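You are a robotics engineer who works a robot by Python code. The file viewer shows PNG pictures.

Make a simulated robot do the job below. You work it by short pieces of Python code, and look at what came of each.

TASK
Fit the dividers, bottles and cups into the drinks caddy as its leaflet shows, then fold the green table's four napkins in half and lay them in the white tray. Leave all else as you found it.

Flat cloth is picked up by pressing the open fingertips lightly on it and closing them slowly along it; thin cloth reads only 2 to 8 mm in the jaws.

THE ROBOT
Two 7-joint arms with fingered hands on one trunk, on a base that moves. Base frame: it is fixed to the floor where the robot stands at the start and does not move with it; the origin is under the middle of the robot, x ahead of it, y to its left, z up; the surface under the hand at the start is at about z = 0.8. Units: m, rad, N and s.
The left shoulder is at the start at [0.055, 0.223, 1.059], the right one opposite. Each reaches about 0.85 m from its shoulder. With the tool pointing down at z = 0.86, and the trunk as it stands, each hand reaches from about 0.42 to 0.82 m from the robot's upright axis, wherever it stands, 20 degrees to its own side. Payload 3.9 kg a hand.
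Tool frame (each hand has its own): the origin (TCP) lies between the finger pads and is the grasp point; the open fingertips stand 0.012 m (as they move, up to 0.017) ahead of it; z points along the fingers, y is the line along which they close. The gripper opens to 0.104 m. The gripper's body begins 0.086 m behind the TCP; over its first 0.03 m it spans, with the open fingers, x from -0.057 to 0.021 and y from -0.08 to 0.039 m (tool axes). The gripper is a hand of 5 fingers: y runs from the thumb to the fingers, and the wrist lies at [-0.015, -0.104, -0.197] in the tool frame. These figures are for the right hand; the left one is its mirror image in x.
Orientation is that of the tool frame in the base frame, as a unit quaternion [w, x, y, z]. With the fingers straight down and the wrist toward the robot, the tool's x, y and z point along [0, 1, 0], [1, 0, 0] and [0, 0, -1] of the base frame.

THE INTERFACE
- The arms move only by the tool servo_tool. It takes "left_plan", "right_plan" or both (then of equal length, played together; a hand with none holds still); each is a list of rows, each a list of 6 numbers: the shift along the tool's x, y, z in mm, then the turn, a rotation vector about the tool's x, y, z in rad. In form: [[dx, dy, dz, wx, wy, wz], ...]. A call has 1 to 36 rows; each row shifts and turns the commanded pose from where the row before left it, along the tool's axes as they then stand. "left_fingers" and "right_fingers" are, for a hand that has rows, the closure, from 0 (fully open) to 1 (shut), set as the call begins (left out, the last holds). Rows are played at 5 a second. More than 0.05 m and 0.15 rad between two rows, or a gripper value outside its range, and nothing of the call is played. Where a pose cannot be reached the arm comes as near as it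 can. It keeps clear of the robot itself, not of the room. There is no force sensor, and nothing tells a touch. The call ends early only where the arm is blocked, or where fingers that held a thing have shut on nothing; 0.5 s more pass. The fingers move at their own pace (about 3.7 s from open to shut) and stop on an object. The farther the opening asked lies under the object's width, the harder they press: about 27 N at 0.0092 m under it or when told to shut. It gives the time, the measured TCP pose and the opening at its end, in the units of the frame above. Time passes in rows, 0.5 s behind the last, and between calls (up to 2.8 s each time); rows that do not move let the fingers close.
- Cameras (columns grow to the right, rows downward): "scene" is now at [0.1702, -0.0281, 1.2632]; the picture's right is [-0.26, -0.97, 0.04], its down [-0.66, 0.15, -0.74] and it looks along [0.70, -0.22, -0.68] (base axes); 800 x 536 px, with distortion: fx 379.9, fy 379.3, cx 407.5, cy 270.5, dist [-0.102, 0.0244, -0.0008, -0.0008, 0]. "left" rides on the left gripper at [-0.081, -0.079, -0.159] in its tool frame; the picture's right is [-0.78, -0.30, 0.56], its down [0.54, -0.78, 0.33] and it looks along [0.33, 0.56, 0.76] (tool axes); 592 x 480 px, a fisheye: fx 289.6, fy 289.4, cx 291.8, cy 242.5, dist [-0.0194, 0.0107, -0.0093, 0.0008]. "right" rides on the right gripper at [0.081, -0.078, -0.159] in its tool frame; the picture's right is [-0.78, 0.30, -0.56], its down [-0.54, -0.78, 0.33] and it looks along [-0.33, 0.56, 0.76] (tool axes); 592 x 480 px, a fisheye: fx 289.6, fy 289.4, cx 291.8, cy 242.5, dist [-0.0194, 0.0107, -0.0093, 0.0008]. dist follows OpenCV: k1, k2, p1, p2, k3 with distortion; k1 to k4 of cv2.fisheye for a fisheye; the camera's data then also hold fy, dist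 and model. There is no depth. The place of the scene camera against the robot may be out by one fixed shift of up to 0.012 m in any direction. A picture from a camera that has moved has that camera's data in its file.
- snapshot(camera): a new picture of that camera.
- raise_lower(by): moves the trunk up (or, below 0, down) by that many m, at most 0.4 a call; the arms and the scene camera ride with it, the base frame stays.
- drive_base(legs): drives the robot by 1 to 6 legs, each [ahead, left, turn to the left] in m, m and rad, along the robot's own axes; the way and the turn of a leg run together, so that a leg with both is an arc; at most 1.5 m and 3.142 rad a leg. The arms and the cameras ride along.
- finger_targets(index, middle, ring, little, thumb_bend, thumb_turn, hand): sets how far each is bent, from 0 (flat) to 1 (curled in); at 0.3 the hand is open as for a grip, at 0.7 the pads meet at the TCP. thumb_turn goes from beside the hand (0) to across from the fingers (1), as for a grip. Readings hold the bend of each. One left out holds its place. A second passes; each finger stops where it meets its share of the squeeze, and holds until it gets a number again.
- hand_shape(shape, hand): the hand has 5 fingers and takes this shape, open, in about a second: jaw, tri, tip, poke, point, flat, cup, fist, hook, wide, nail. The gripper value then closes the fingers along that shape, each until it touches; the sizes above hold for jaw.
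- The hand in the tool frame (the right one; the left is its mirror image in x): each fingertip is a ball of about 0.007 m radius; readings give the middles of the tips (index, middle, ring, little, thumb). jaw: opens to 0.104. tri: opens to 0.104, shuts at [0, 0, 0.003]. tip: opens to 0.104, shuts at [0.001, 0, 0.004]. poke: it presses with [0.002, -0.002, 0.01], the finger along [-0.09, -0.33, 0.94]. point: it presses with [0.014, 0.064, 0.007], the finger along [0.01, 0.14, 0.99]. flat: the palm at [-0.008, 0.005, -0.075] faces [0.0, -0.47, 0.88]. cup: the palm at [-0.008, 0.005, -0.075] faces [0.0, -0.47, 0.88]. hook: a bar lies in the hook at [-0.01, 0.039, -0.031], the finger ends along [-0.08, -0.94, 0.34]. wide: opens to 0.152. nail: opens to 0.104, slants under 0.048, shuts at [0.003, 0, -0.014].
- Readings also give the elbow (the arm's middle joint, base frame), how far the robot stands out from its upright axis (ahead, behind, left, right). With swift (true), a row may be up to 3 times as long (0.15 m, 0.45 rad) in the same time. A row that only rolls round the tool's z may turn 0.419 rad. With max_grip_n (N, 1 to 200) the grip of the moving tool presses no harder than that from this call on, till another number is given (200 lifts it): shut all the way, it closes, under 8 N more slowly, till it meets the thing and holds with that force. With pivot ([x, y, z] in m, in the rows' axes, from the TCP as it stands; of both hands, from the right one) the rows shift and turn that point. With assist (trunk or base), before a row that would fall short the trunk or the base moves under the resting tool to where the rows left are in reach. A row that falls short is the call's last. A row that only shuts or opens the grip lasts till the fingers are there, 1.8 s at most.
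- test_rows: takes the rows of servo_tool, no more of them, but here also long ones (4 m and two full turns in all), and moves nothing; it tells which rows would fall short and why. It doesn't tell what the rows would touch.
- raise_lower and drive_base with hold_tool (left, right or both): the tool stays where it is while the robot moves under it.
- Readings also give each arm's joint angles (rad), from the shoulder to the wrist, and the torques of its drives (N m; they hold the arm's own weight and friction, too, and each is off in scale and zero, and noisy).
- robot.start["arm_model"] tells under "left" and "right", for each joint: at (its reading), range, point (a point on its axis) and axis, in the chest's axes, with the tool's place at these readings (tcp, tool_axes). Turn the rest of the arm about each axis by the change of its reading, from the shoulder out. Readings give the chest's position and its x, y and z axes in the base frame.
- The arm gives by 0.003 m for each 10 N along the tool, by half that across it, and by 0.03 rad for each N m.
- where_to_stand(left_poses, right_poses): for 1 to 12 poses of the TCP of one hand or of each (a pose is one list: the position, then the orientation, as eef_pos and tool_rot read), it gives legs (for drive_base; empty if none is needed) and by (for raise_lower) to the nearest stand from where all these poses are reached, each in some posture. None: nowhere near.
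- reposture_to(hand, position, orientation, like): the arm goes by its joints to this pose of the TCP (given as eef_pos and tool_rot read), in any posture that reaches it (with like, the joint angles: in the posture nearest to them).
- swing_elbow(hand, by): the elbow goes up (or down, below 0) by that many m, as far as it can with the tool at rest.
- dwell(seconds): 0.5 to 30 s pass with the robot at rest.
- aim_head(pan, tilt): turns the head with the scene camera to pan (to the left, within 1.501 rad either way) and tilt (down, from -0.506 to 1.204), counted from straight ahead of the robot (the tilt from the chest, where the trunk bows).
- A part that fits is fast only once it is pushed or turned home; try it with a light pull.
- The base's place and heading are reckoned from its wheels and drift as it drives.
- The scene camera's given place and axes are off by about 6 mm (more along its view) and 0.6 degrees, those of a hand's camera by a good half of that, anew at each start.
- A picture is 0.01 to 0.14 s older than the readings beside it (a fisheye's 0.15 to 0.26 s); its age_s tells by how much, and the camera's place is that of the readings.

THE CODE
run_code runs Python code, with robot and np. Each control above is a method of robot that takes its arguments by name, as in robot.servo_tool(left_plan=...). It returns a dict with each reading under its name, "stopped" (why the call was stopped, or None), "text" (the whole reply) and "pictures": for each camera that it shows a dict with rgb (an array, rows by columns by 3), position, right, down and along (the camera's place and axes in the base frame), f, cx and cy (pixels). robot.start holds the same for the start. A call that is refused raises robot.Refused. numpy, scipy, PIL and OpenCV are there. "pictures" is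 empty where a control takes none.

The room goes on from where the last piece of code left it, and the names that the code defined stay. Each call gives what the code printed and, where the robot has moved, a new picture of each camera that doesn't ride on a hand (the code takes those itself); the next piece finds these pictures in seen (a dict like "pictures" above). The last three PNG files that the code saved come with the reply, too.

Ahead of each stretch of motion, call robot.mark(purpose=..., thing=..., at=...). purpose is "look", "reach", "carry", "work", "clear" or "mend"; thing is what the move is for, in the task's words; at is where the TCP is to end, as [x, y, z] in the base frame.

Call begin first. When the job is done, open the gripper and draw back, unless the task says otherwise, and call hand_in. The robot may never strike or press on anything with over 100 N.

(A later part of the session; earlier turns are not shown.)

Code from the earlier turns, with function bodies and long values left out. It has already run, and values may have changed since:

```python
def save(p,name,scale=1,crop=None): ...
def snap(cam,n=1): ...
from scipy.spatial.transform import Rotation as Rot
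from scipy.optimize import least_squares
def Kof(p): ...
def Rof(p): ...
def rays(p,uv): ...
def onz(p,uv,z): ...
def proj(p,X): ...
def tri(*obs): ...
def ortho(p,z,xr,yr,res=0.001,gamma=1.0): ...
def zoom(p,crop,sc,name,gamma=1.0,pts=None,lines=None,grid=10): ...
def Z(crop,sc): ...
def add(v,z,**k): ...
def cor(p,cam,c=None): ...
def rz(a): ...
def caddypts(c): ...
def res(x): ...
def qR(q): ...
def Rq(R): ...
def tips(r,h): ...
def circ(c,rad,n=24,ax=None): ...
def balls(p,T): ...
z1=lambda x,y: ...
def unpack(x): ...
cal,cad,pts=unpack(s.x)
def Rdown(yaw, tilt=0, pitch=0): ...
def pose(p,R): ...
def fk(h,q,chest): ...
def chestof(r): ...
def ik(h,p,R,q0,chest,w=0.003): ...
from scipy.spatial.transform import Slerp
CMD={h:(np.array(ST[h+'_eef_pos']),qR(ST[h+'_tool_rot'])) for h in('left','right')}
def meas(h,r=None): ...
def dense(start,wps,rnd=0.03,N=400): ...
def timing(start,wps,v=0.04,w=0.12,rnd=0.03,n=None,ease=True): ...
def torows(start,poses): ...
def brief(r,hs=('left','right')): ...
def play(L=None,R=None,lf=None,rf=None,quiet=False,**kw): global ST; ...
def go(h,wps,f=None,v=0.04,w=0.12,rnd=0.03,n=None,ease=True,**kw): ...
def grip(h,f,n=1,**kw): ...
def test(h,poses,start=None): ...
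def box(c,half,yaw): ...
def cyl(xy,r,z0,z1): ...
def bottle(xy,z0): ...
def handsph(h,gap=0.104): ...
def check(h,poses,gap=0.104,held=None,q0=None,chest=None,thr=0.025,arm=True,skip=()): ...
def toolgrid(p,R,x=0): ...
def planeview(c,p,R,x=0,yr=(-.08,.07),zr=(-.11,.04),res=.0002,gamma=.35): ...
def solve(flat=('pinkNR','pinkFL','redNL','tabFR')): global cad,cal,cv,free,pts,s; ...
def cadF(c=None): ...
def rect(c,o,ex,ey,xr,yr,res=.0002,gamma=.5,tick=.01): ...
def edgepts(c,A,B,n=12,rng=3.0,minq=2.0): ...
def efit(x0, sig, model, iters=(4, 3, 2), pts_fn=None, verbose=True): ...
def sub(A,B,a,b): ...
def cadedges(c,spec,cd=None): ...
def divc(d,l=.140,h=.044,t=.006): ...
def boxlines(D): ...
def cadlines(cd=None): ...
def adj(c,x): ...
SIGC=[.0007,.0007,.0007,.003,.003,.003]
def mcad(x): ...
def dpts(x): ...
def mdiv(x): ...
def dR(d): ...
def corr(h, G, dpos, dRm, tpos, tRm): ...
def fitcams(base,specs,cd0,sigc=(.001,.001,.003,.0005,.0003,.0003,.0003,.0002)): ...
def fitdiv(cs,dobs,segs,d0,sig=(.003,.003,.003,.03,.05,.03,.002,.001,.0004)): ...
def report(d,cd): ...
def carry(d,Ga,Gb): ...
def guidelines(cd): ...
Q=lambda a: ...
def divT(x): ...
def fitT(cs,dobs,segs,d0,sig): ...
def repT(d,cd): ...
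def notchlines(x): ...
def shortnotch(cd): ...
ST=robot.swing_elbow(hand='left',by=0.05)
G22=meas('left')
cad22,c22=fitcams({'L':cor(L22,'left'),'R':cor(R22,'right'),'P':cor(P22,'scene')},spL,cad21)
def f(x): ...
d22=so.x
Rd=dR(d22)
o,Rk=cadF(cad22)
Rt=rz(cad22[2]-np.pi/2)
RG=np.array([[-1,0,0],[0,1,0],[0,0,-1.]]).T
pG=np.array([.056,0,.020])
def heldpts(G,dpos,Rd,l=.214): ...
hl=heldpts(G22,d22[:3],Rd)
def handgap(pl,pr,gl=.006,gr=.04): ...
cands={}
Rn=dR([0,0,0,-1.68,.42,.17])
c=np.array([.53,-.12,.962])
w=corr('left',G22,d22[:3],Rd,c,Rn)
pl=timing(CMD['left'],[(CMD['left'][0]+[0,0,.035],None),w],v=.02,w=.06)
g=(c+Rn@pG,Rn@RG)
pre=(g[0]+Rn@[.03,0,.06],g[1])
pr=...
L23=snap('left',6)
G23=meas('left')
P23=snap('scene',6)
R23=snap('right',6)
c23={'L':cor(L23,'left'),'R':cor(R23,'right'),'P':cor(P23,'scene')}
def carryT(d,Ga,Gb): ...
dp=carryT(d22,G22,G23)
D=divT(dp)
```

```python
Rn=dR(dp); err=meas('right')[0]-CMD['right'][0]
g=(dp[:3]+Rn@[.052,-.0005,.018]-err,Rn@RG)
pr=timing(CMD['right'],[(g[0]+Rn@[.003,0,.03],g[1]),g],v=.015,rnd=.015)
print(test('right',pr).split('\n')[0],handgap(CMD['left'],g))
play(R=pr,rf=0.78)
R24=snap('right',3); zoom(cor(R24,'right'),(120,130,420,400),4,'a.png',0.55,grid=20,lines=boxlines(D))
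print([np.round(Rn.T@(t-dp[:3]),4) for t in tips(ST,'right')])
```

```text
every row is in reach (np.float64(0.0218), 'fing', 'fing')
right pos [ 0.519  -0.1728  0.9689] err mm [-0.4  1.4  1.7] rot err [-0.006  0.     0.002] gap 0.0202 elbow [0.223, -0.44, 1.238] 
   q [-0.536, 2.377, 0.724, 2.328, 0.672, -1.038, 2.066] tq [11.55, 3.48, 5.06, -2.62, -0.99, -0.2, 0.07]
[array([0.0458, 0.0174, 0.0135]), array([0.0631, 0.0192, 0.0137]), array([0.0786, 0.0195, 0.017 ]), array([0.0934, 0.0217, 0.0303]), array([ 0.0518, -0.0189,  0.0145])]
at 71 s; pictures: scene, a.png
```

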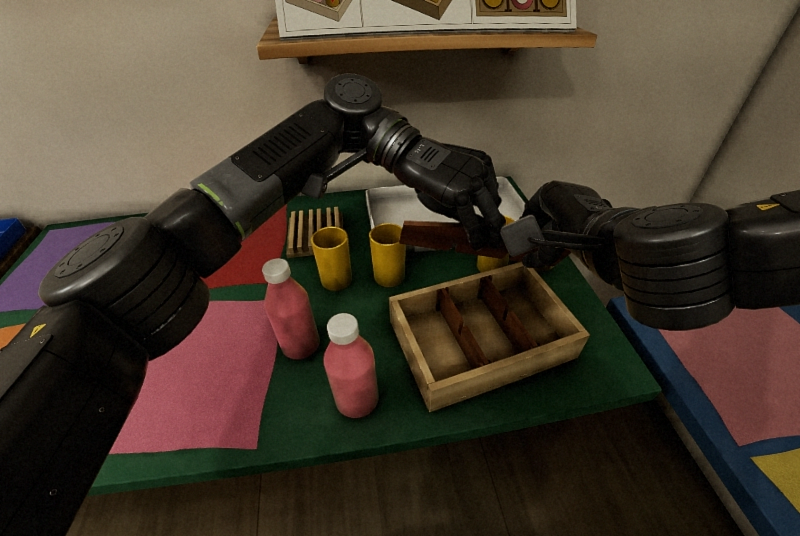

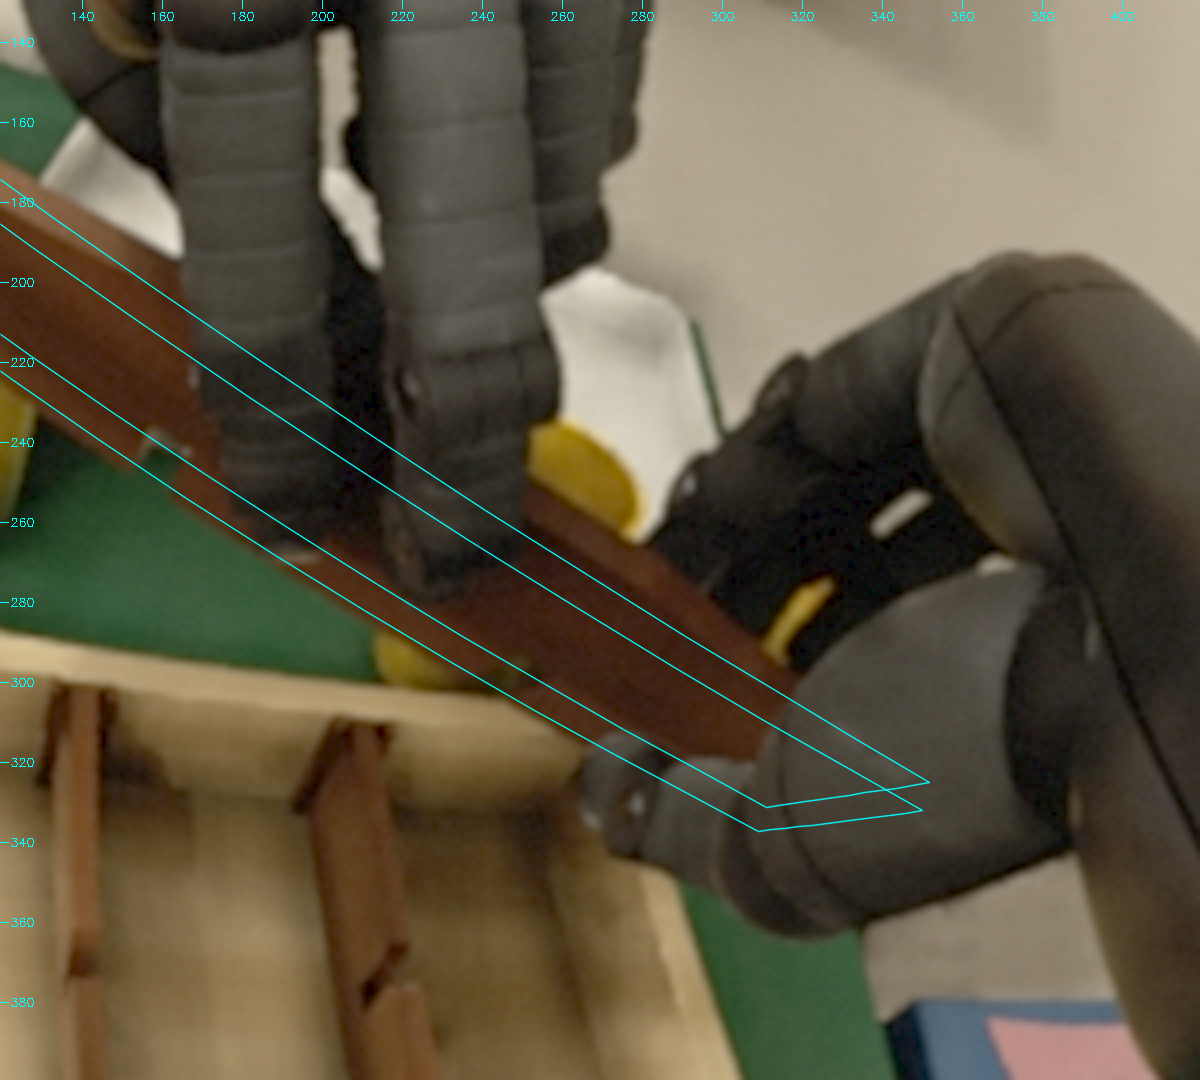

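```python
grip('right',1.0,max_grip_n=12)
print(ST['right_fingertips'],ST['right_bend'],ST['left_fingertips'])
print([np.round(Rn.T@(t-dp[:3]),4) for t in tips(ST,'right')])
R25=snap('right',3); zoom(cor(R25,'right'),(120,130,420,400),4,'a.png',0.55,grid=20,lines=boxlines(D))
# where do the left tips go on opening?
for tp in ([-0.009,0.0207,0.0034],[0.0076,0.0218,0.0045],[0.0004,-0.0228,0.0029],[0,-.014,.003],[0,-.035,-.03]): print(Rn.T@(meas('left')[0]+meas('left')[1]@tp-dp[:3]))
```

```text
right pos [ 0.5186 -0.1727  0.9688] err mm [-0.8  1.5  1.6] rot err [-0.008 -0.001  0.004] gap 0.0 elbow [0.223, -0.441, 1.238] 
   q [-0.536, 2.375, 0.724, 2.33, 0.67, -1.037, 2.065] tq [10.87, 4.23, 5.23, -2.97, -0.99, -0.52, 0.15]
[[0.0062, 0.0058, 0.0043], [-0.011, 0.0069, 0.0024], [-0.0281, 0.0048, 0.0018], [-0.0427, 0.003, -0.0127], [-0.0007, -0.0102, 0.0029]] [0.69, 0.7, 0.7, 0.71, 0.7, 1.0] [[-0.0061, -0.0092, -0.0019], [0.0061, 0.0083, 0.0061], [0.0247, -0.0037, -0.0658], [0.0367, -0.0065, -0.0698], [0.0176, 0.0027, -0.0035]]
[array([0.0454, 0.0055, 0.0134]), array([0.0626, 0.0067, 0.0154]), array([0.0797, 0.0047, 0.0161]), array([0.0943, 0.003 , 0.0306]), array([ 0.0524, -0.0105,  0.0148])]
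[-0.0001 -0.0227  0.0336]
[ 0.01   -0.0095  0.0354]
[-0.0162  0.0023  0.0004]
[-0.0121 -0.0015  0.0073]
[-0.0453  0.0189  0.0106]
at 73 s; pictures: scene, a.png
```

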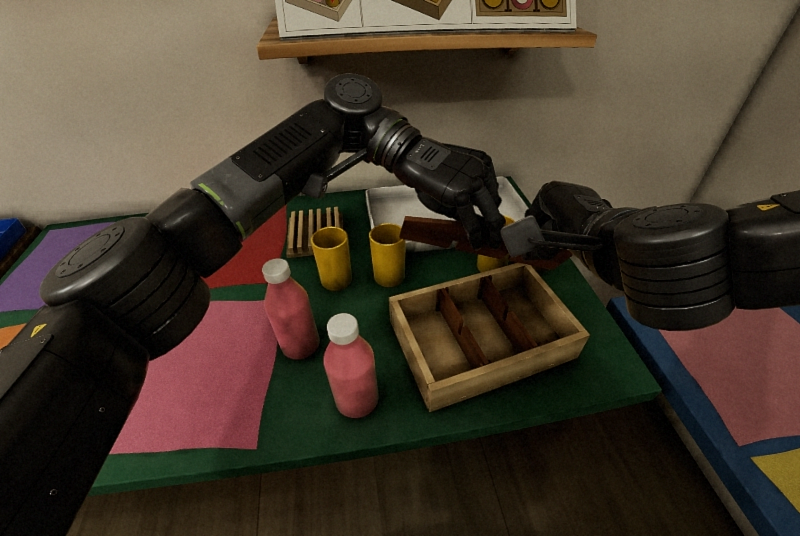

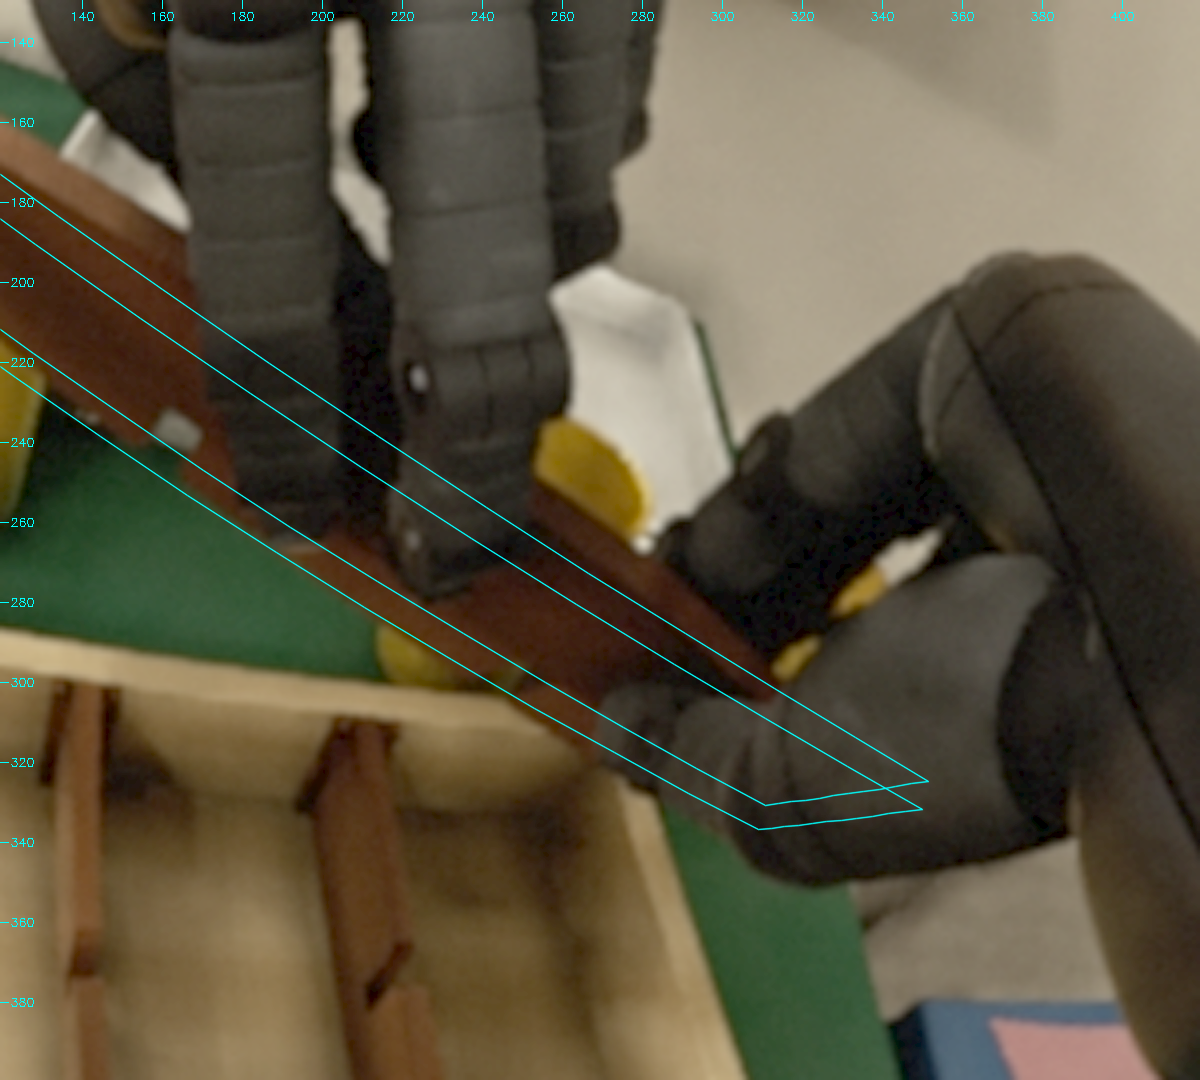

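```python
grip('right',1.0,max_grip_n=18,quiet=True)
p,R=CMD['left']
pl=[(p+Rn@[0,y,z],R) for y,z in [(0,0),(.001,0),(.002,0),(.003,0),(.004,.001),(.0045,.002),(.005,.003),(.005,.005),(.005,.007),(.005,.009),(.005,.011),(.005,.013)]]
play(L=pl,lf=0.35)
print(ST['left_fingertips'],ST['right_fingertips'])
R26=snap('right',3); zoom(cor(R26,'right'),(60,80,420,400),4,'a.png',0.55,grid=20,lines=boxlines(D))
zoom(cor(snap('scene',3),'scene'),(380,140,660,380),4,'c.png',0.55,lines=boxlines(D),grid=20)
```

```text
left pos [ 0.5161 -0.1162  0.9922] err mm [-1.   1.6  1.7] rot err [ 0.001 -0.002 -0.002] gap 0.0675 elbow [0.383, 0.215, 1.056] 
   q [1.698, 0.035, -1.243, 0.757, 2.496, -1.573, -1.74] tq [20.15, -0.47, 3.45, 1.85, 0.89, -0.07, -0.1]
[[-0.0083, 0.0414, 0.0037], [0.0094, 0.0407, 0.0039], [0.0252, -0.0071, -0.0549], [0.0375, -0.0077, -0.062], [0.0003, -0.0413, 0.0025]] [[0.0069, 0.0068, 0.0047], [-0.0097, 0.0061, 0.0037], [-0.0272, 0.0043, 0.0005], [-0.0424, 0.0026, -0.0124], [0.0, -0.0089, 0.0036]]
at 77 s; pictures: scene, a.png, c.png
```

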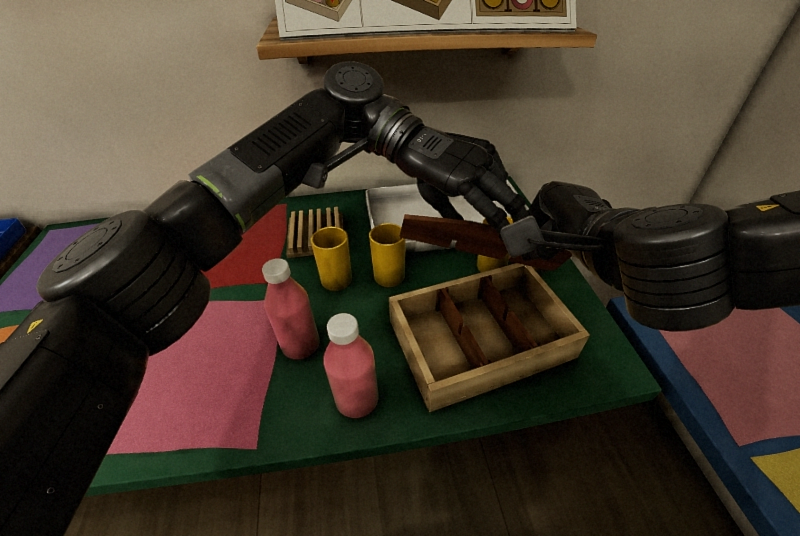

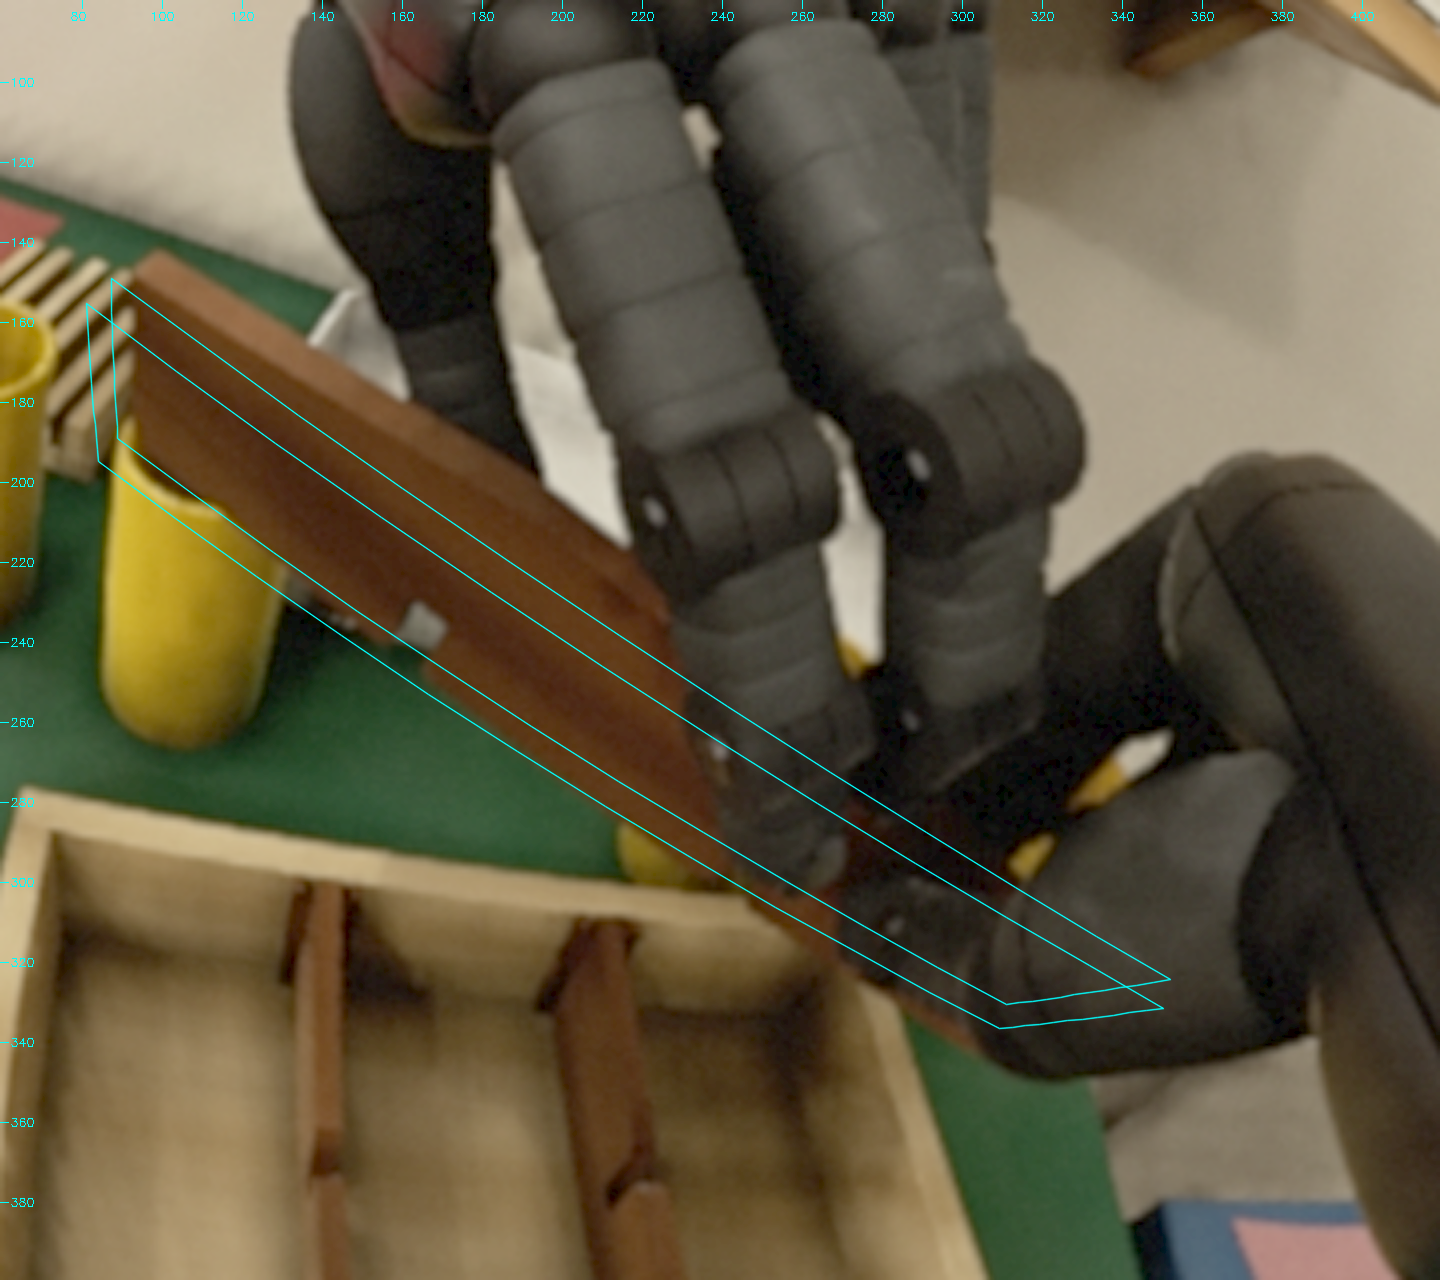

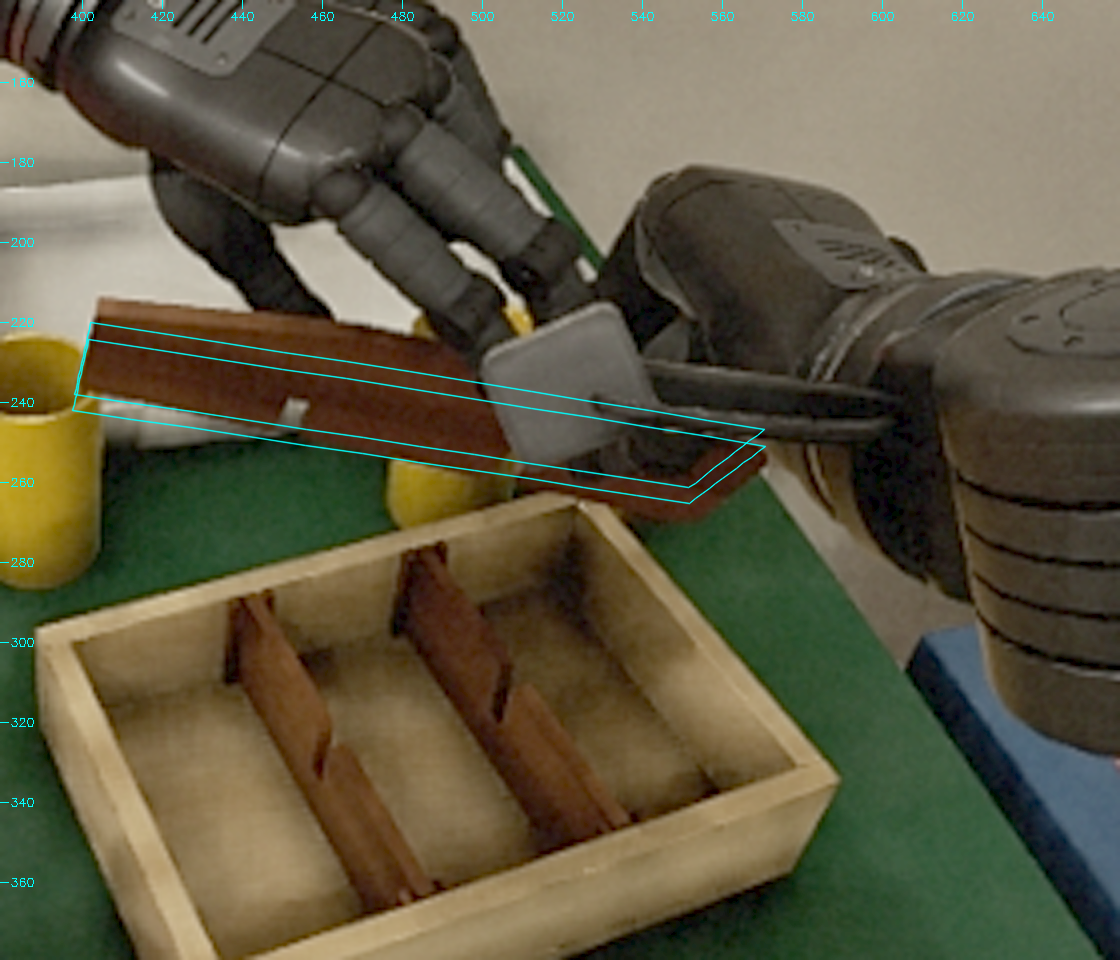

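```python
G26=meas('right')
dh=dp.copy(); dh[3]-=.05; dh[4]-=.07; dh[:3]+=Rn@[0,.001,0]
p,R=CMD['left']
Rb=Rdown(cad22[2]-np.pi/2,.1)
b1=pts['b1']; b2=pts['b2']
pl=timing(CMD['left'],[(p+Rn@[-.015,.03,.02],R),([.53,.03,1.03],Slerp([0,1],Rot.from_matrix([R,Rb]))(.5).as_matrix()),([b1[0],b1[1],1.005],Rb)])
w=corr('right',G26,dh[:3],dR(dh),o+Rk@[0,0,.055+.0225+.022],Rt)
pr=[CMD['right']]*3+timing(CMD['right'],[w],v=.02,w=.08)
hr=heldpts(G26,dh[:3],dR(dh))
check('left',pl,.068); check('right',pr,.006,held=hr)
print(test('left',pl).split('\n')[0],test('right',pr+[(w[0]-[0,0,.067],w[1])]).split('\n')[0],[handgap(pl[min(i,len(pl)-1)],q,.068,.006)[0] for i,q in enumerate(pr)])
robot.mark(purpose='carry',thing='long divider',at=[float(x) for x in w[0]-[0,0,.067]])
play(L=pl,R=pr)
print(ST['right_fingertips'])
```

```text
left 14 rows; close: {} ik err 0.0001 q [ 2.08  0.86 -1.59  1.74  2.   -1.14 -0.42] elbow [0.2709 0.4575 1.1377]
right 13 rows; close: {('caddy', 'held'): (0.017, 12)} ik err 0.0001 q [-0.44  2.53  0.43  2.05  1.41 -0.37  1.07] elbow [ 0.223  -0.4046  1.2752]
every row is in reach every row is in reach [np.float64(0.0111), np.float64(0.027), np.float64(0.0482), np.float64(0.0706), np.float64(0.0937), np.float64(0.116), np.float64(0.1306), np.float64(0.1438), np.float64(0.1569), np.float64(0.1715), np.float64(0.1872), np.float64(0.2037), np.float64(0.2151)]
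left pos [0.503  0.1403 1.0058] err mm [-1.4  1.2  0.8] rot err [ 0.001  0.001 -0.   ] gap 0.0696 elbow [0.272, 0.459, 1.13] 
   q [2.04, 0.862, -1.531, 1.745, 1.967, -1.171, -0.398] tq [15.11, -2.34, 5.3, -0.9, -0.05, 0.7, -0.14]
right pos [ 0.5159 -0.1817  0.9179] err mm [-1.   0.9  1.2] rot err [-0.    -0.002 -0.003] gap 0.0 elbow [0.225, -0.446, 1.229] 
   q [-0.562, 2.356, 0.656, 2.056, 1.372, -0.592, 0.99] tq [13.09, 3.95, 5.98, -2.75, -0.46, 0.59, 0.07]
[[0.0117, 0.0051, 0.0035], [-0.0106, 0.0063, 0.0043], [-0.0265, 0.0051, 0.0003], [-0.0419, 0.0036, -0.0123], [0.0005, -0.0101, 0.0043]]
at 81 s; pictures: scene
```

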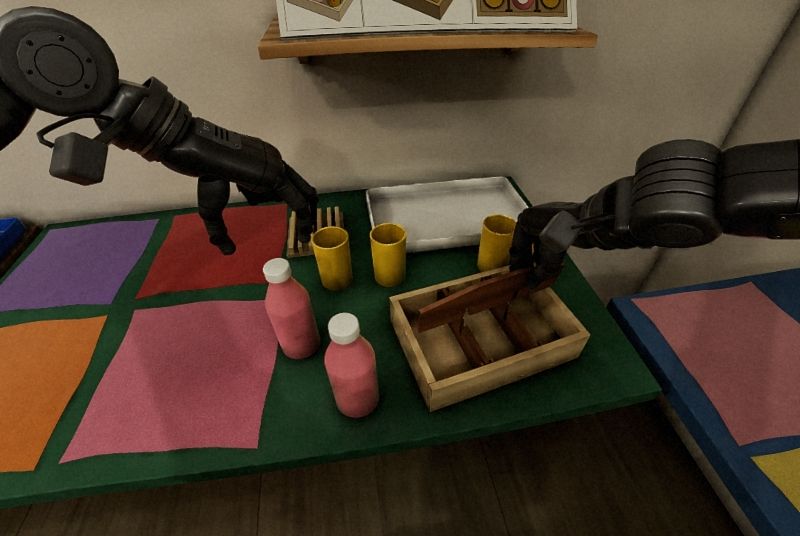

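```python
L27=snap('left',8); G27=meas('right'); P27=snap('scene',8); R27=snap('right',8)
dp=carryT(dh,G26,G27); D=divT(dp)
zoom(cor(L27,'left'),(300,80,520,300),6,'a.png',0.55,grid=20)
zoom(cor(R27,'right'),(20,120,400,450),4,'b.png',0.55,grid=20)
zoom(cor(P27,'scene'),(380,240,600,420),6,'c.png',0.55)
```

```text
at 81 s; pictures: a.png, b.png, c.png
```

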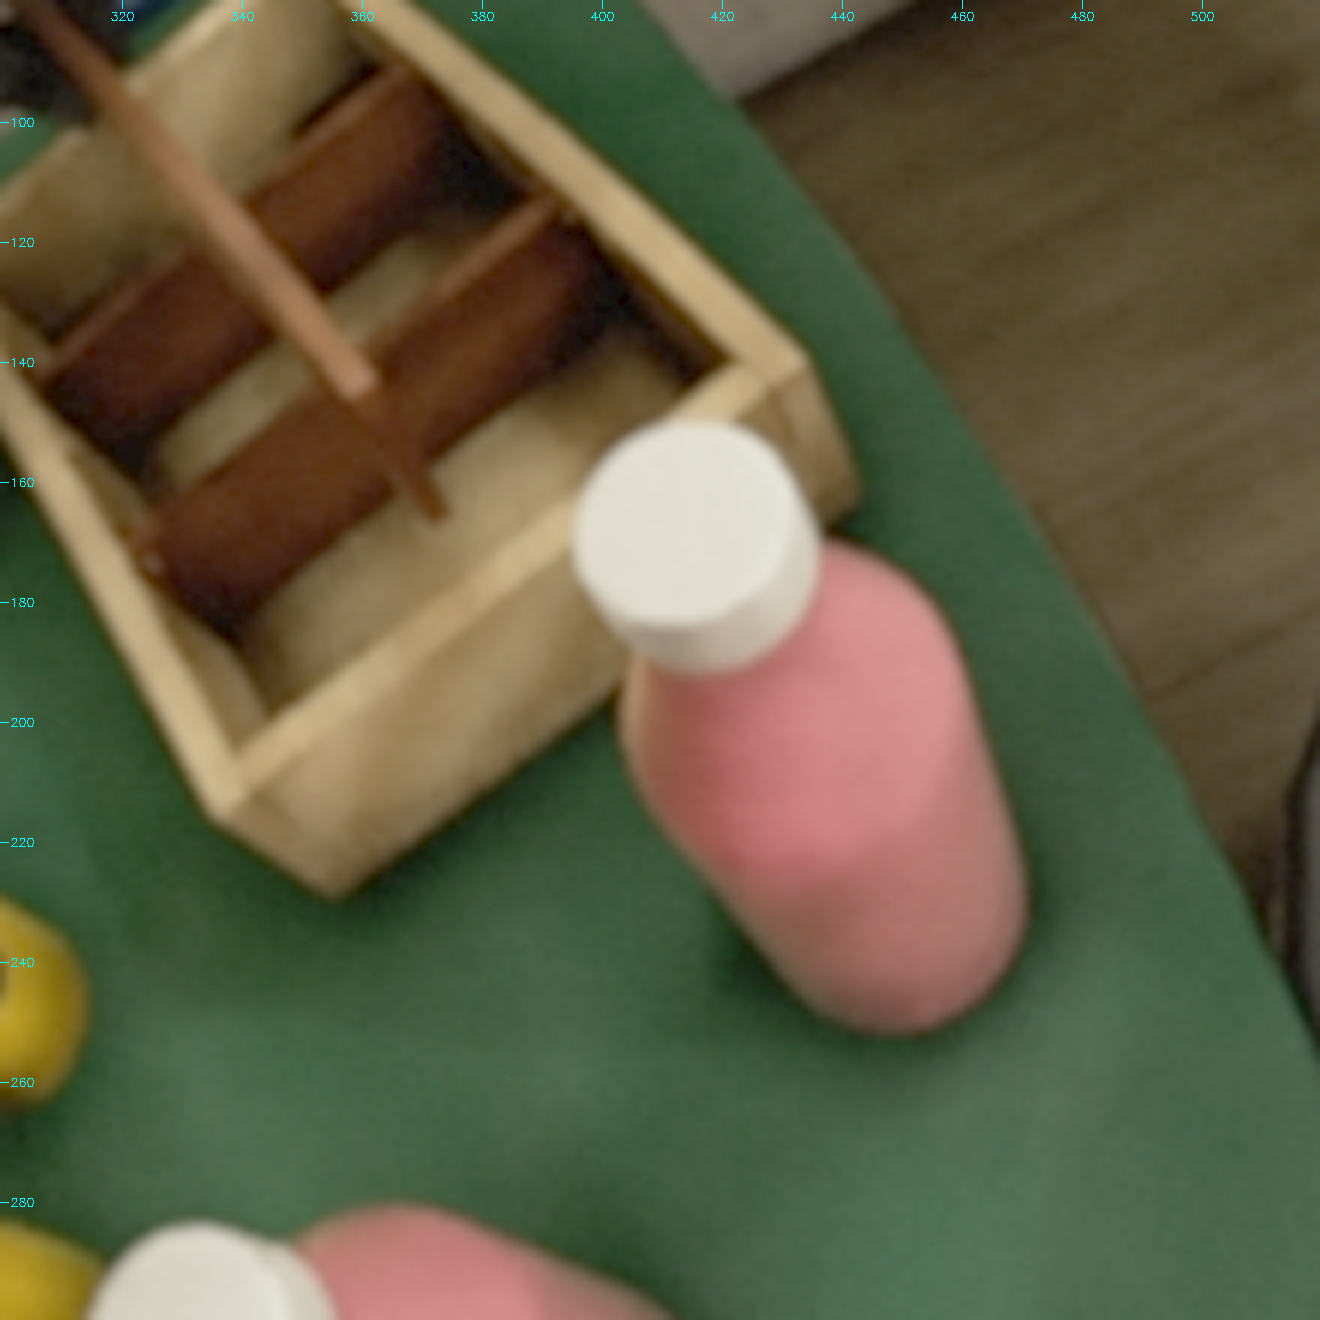

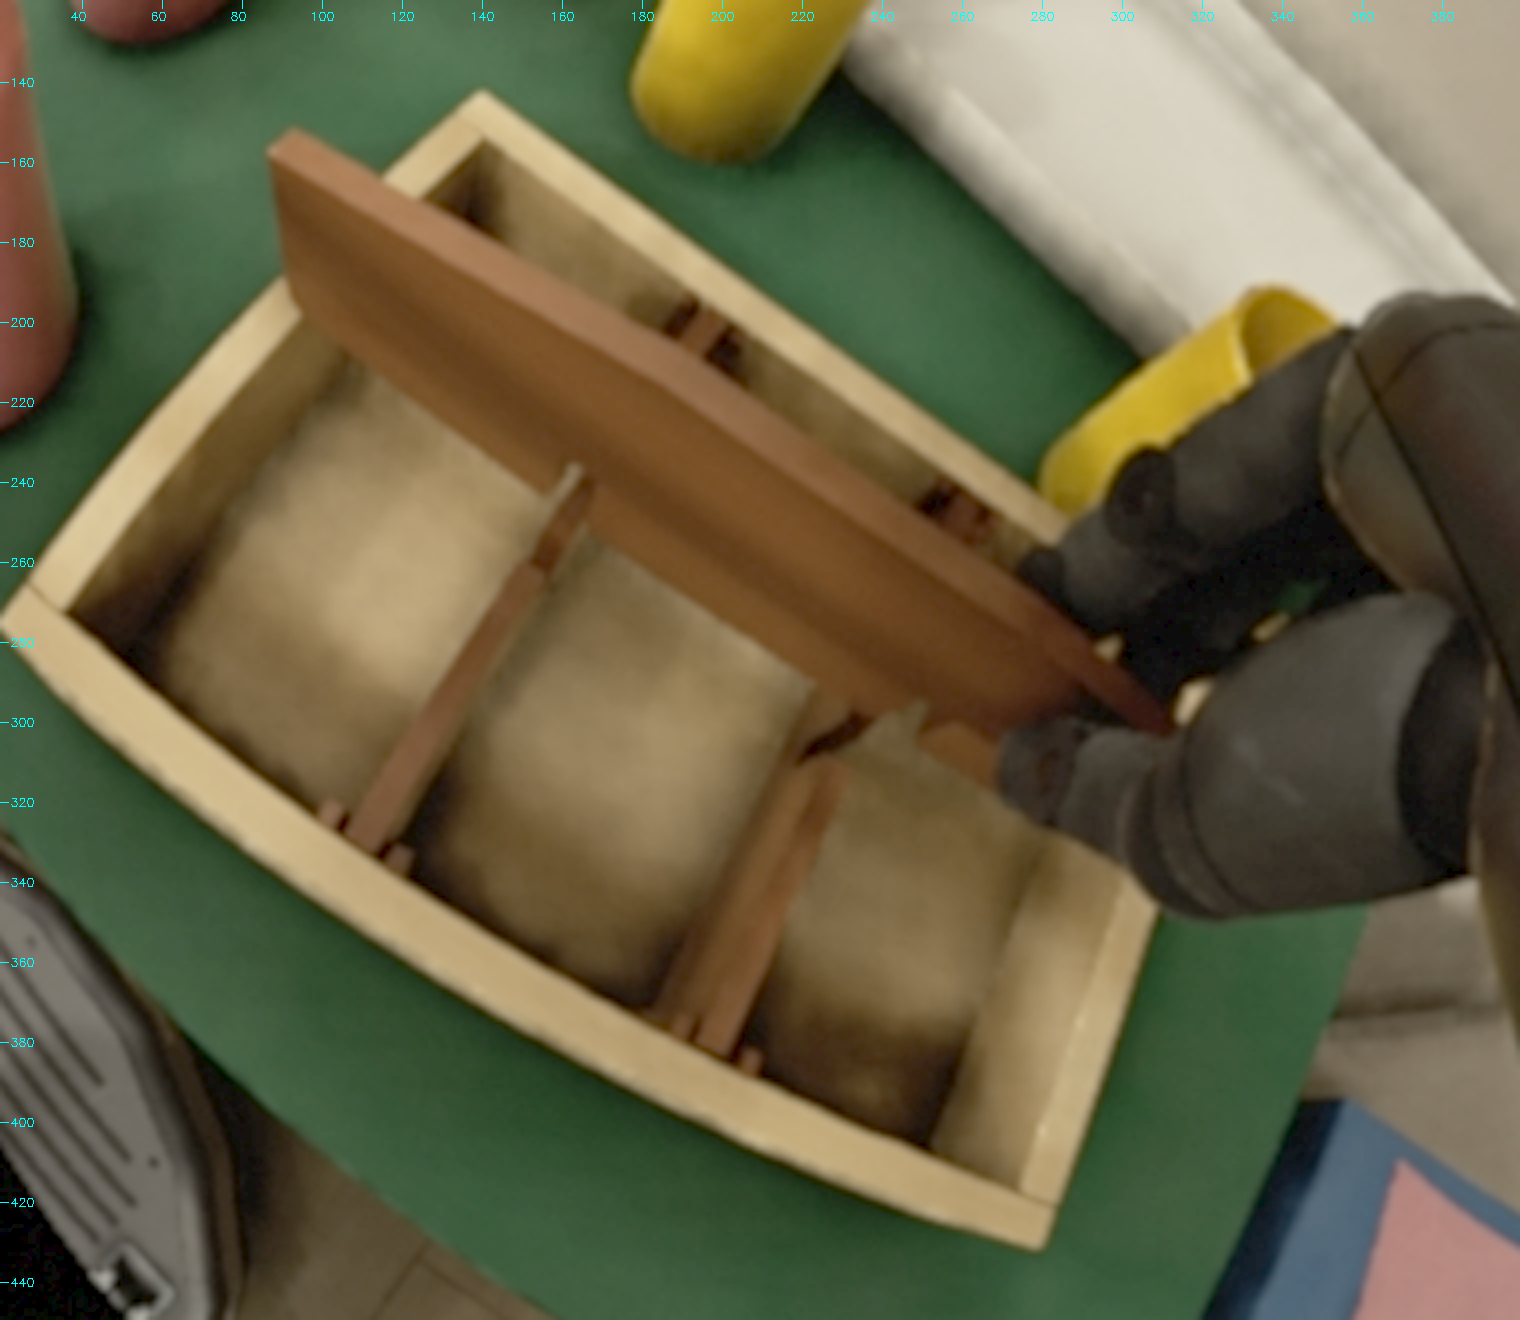

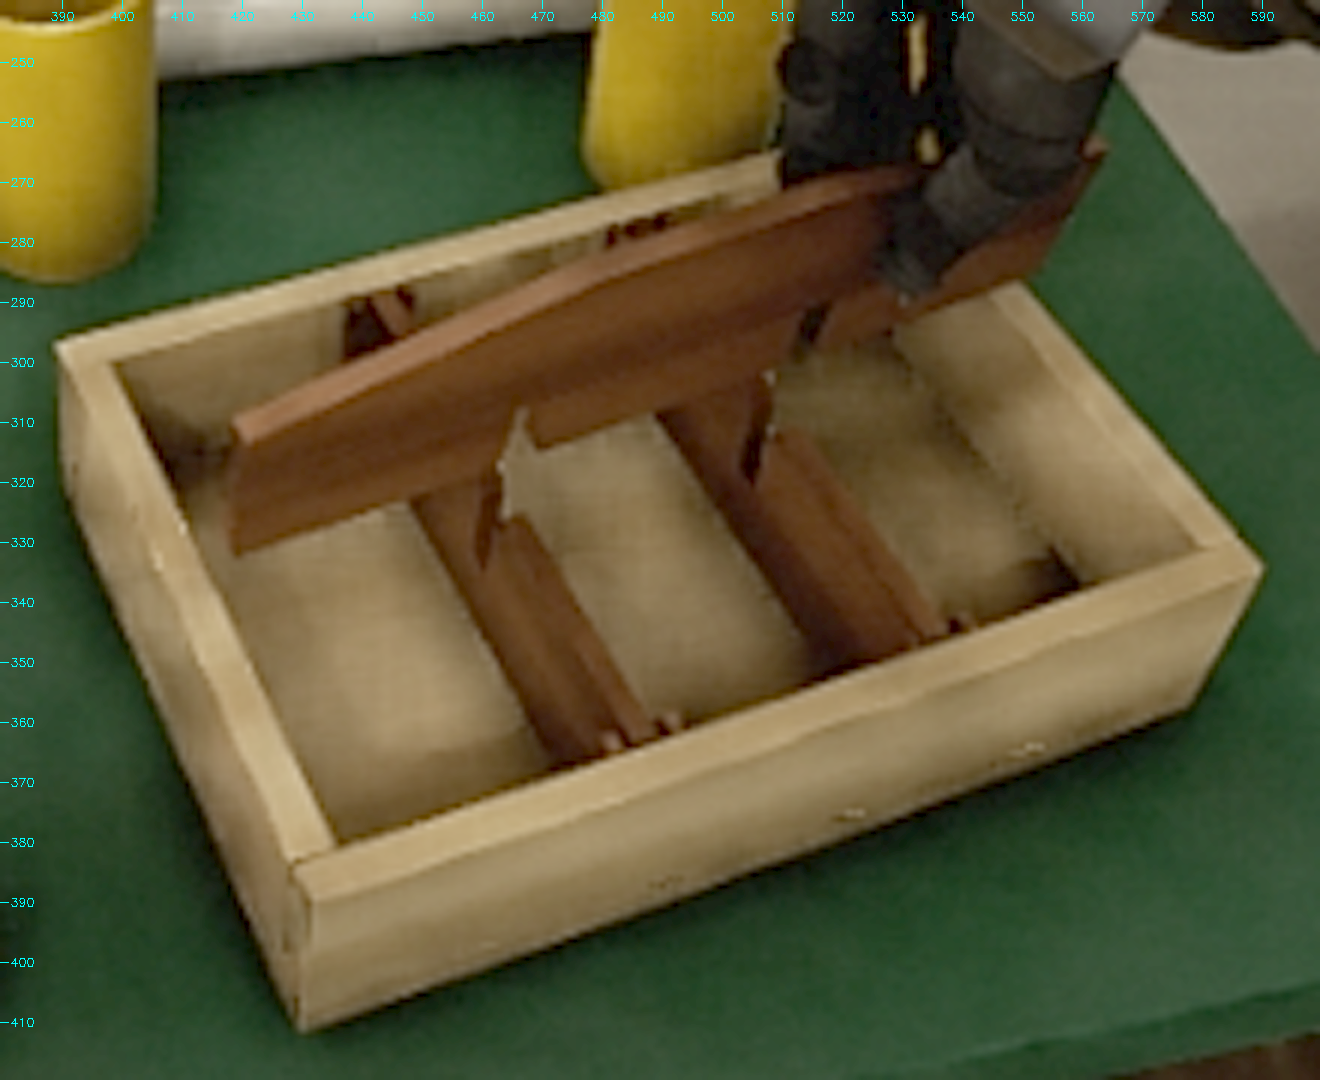

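```python
sp27={'L':[('oNL','oNR',.03,.7,10),('iNL','iNR',.03,.7,10),('iNL','iFL',.35,.95,8),('oNL','oFL',.35,.95,8),('bNL','bFL',.4,.95,8),('oFL','oFR',.03,.45,8),('iFL','iFR',.03,.4,6),('oFL','bFL',.1,.9,4),('oNL','bNL',.1,.9,4)],
'R':[('iNR','iNL',.03,.97,18),('oNR','oNL',.03,.97,18),('oNR','oFR',.03,.4,6),('iNR','iFR',.03,.4,6),('oFL','oFR',.03,.8,14),('iFL','iFR',.03,.8,12),('oNL','oFL',.03,.5,8),('iNL','iFL',.03,.5,8),('oNL','oFL',.8,.97,3)],
'P':[('iNR','iNL',.03,.97,14),('oNR','oFR',.03,.5,8),('iNR','iFR',.03,.5,8),('bNR','bNL',.05,.95,10),('oFR','oFL',.2,.97,10),('iFR','iFL',.75,.97,4),('bNL','bFL',.1,.9,8),('iNL','iFL',.03,.97,10)]}
SIGC_=list(SIGC)
cad27,c27=fitcams({'L':cor(L27,'left'),'R':cor(R27,'right'),'P':cor(P27,'scene')},sp27,cad22)
zL=Z((300,80),6);zR=Z((20,120),4);zP=Z((380,240),6)
dobs=[('R','ntr',zR(268,152)),('R','ntl',zR(292,127)),('R','nbr',zR(296,312)),('P','ntr',zP(243,446)),('P','ntl',zP(231,424)),('P','nbr',zP(238,556)),('P','ftr',zP(1107,152)),('P','fbr',zP(1032,270)),('L','ntr',zL(380,383)),('L','ntl',zL(352,403)),('L','nbr',zL(452,512)),('L','nbl',zL(432,526))]
segs27=[('R','nbr','fbr',.05,.27,7),('R','nbr','fbr',.38,.57,6),('R','nbr','fbr',.7,.75,2),('R','ntr','nbr',.1,.6,4),('P','nbr','fbr',.03,.2,5),('P','nbr','fbr',.38,.48,3),('P','nbr','fbr',.85,.95,3),('P','ftr','fbr',.1,.8,5),('L','ntr','nbr',.65,.9,2),('L','ntl','nbl',.7,.9,2)]
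o,Rk=cadF(cad27)
d0=np.r_[dp[:6],.215,.0455,.006,.2135]
d27=fitT(c27,dobs,segs27,d0,(.005,.005,.005,.05,.1,.05,.001,.001,.0003,.0015)); D=repT(d27,cad27)
zoom(c27['L'],(280,60,450,230),6,'a.png',0.55,grid=20,lines=boxlines(D)+cadlines(cad27))
zoom(c27['R'],(70,130,310,350),6,'b.png',0.55,grid=20,lines=boxlines(D)+notchlines(d27)+shortnotch(cad27))
zoom(c27['P'],(400,255,570,345),8,'c.png',0.55,lines=boxlines(D)+notchlines(d27))
```

```text
n 228 rms 0.72
caddy [ 0.4997 -0.1319  0.303   0.8021  0.0549  0.163   0.2367  0.0104] 
 [[ 0.0001  0.     -0.0001 -0.0002  0.0007 -0.0002]
 [-0.0002 -0.0008  0.0009 -0.0004 -0.0043 -0.0008]
 [ 0.0004 -0.0026 -0.0002 -0.004  -0.002   0.001 ]]
n 59 rms 1.38
[ 0.5026 -0.1346  0.8945 -1.2432  0.1129 -0.0189  0.2154  0.0464  0.0058  0.2122] 
 [0.0005 0.0004 0.0007 0.0034 0.0089 0.0059 0.0009 0.0007 0.0002 0.0009] 
 [ 0.2 10.3  0.1 10.2  0.3  4.  -0.1 -2.6  0.1 -2.6  0.2 -1.6 -0.5  0.2  0.7  1.3 -0.4  0.4  0.2 -0.   0.2  0.  -0.1  0.3]
nb [  2.1 102.3  67.4]
fb [   7.1 -109.8   71.4]
nt [ -3.2 104.6 113.5]
ft [   1.9 -110.6  117.5]
at 81 s; pictures: a.png, b.png, c.png
```

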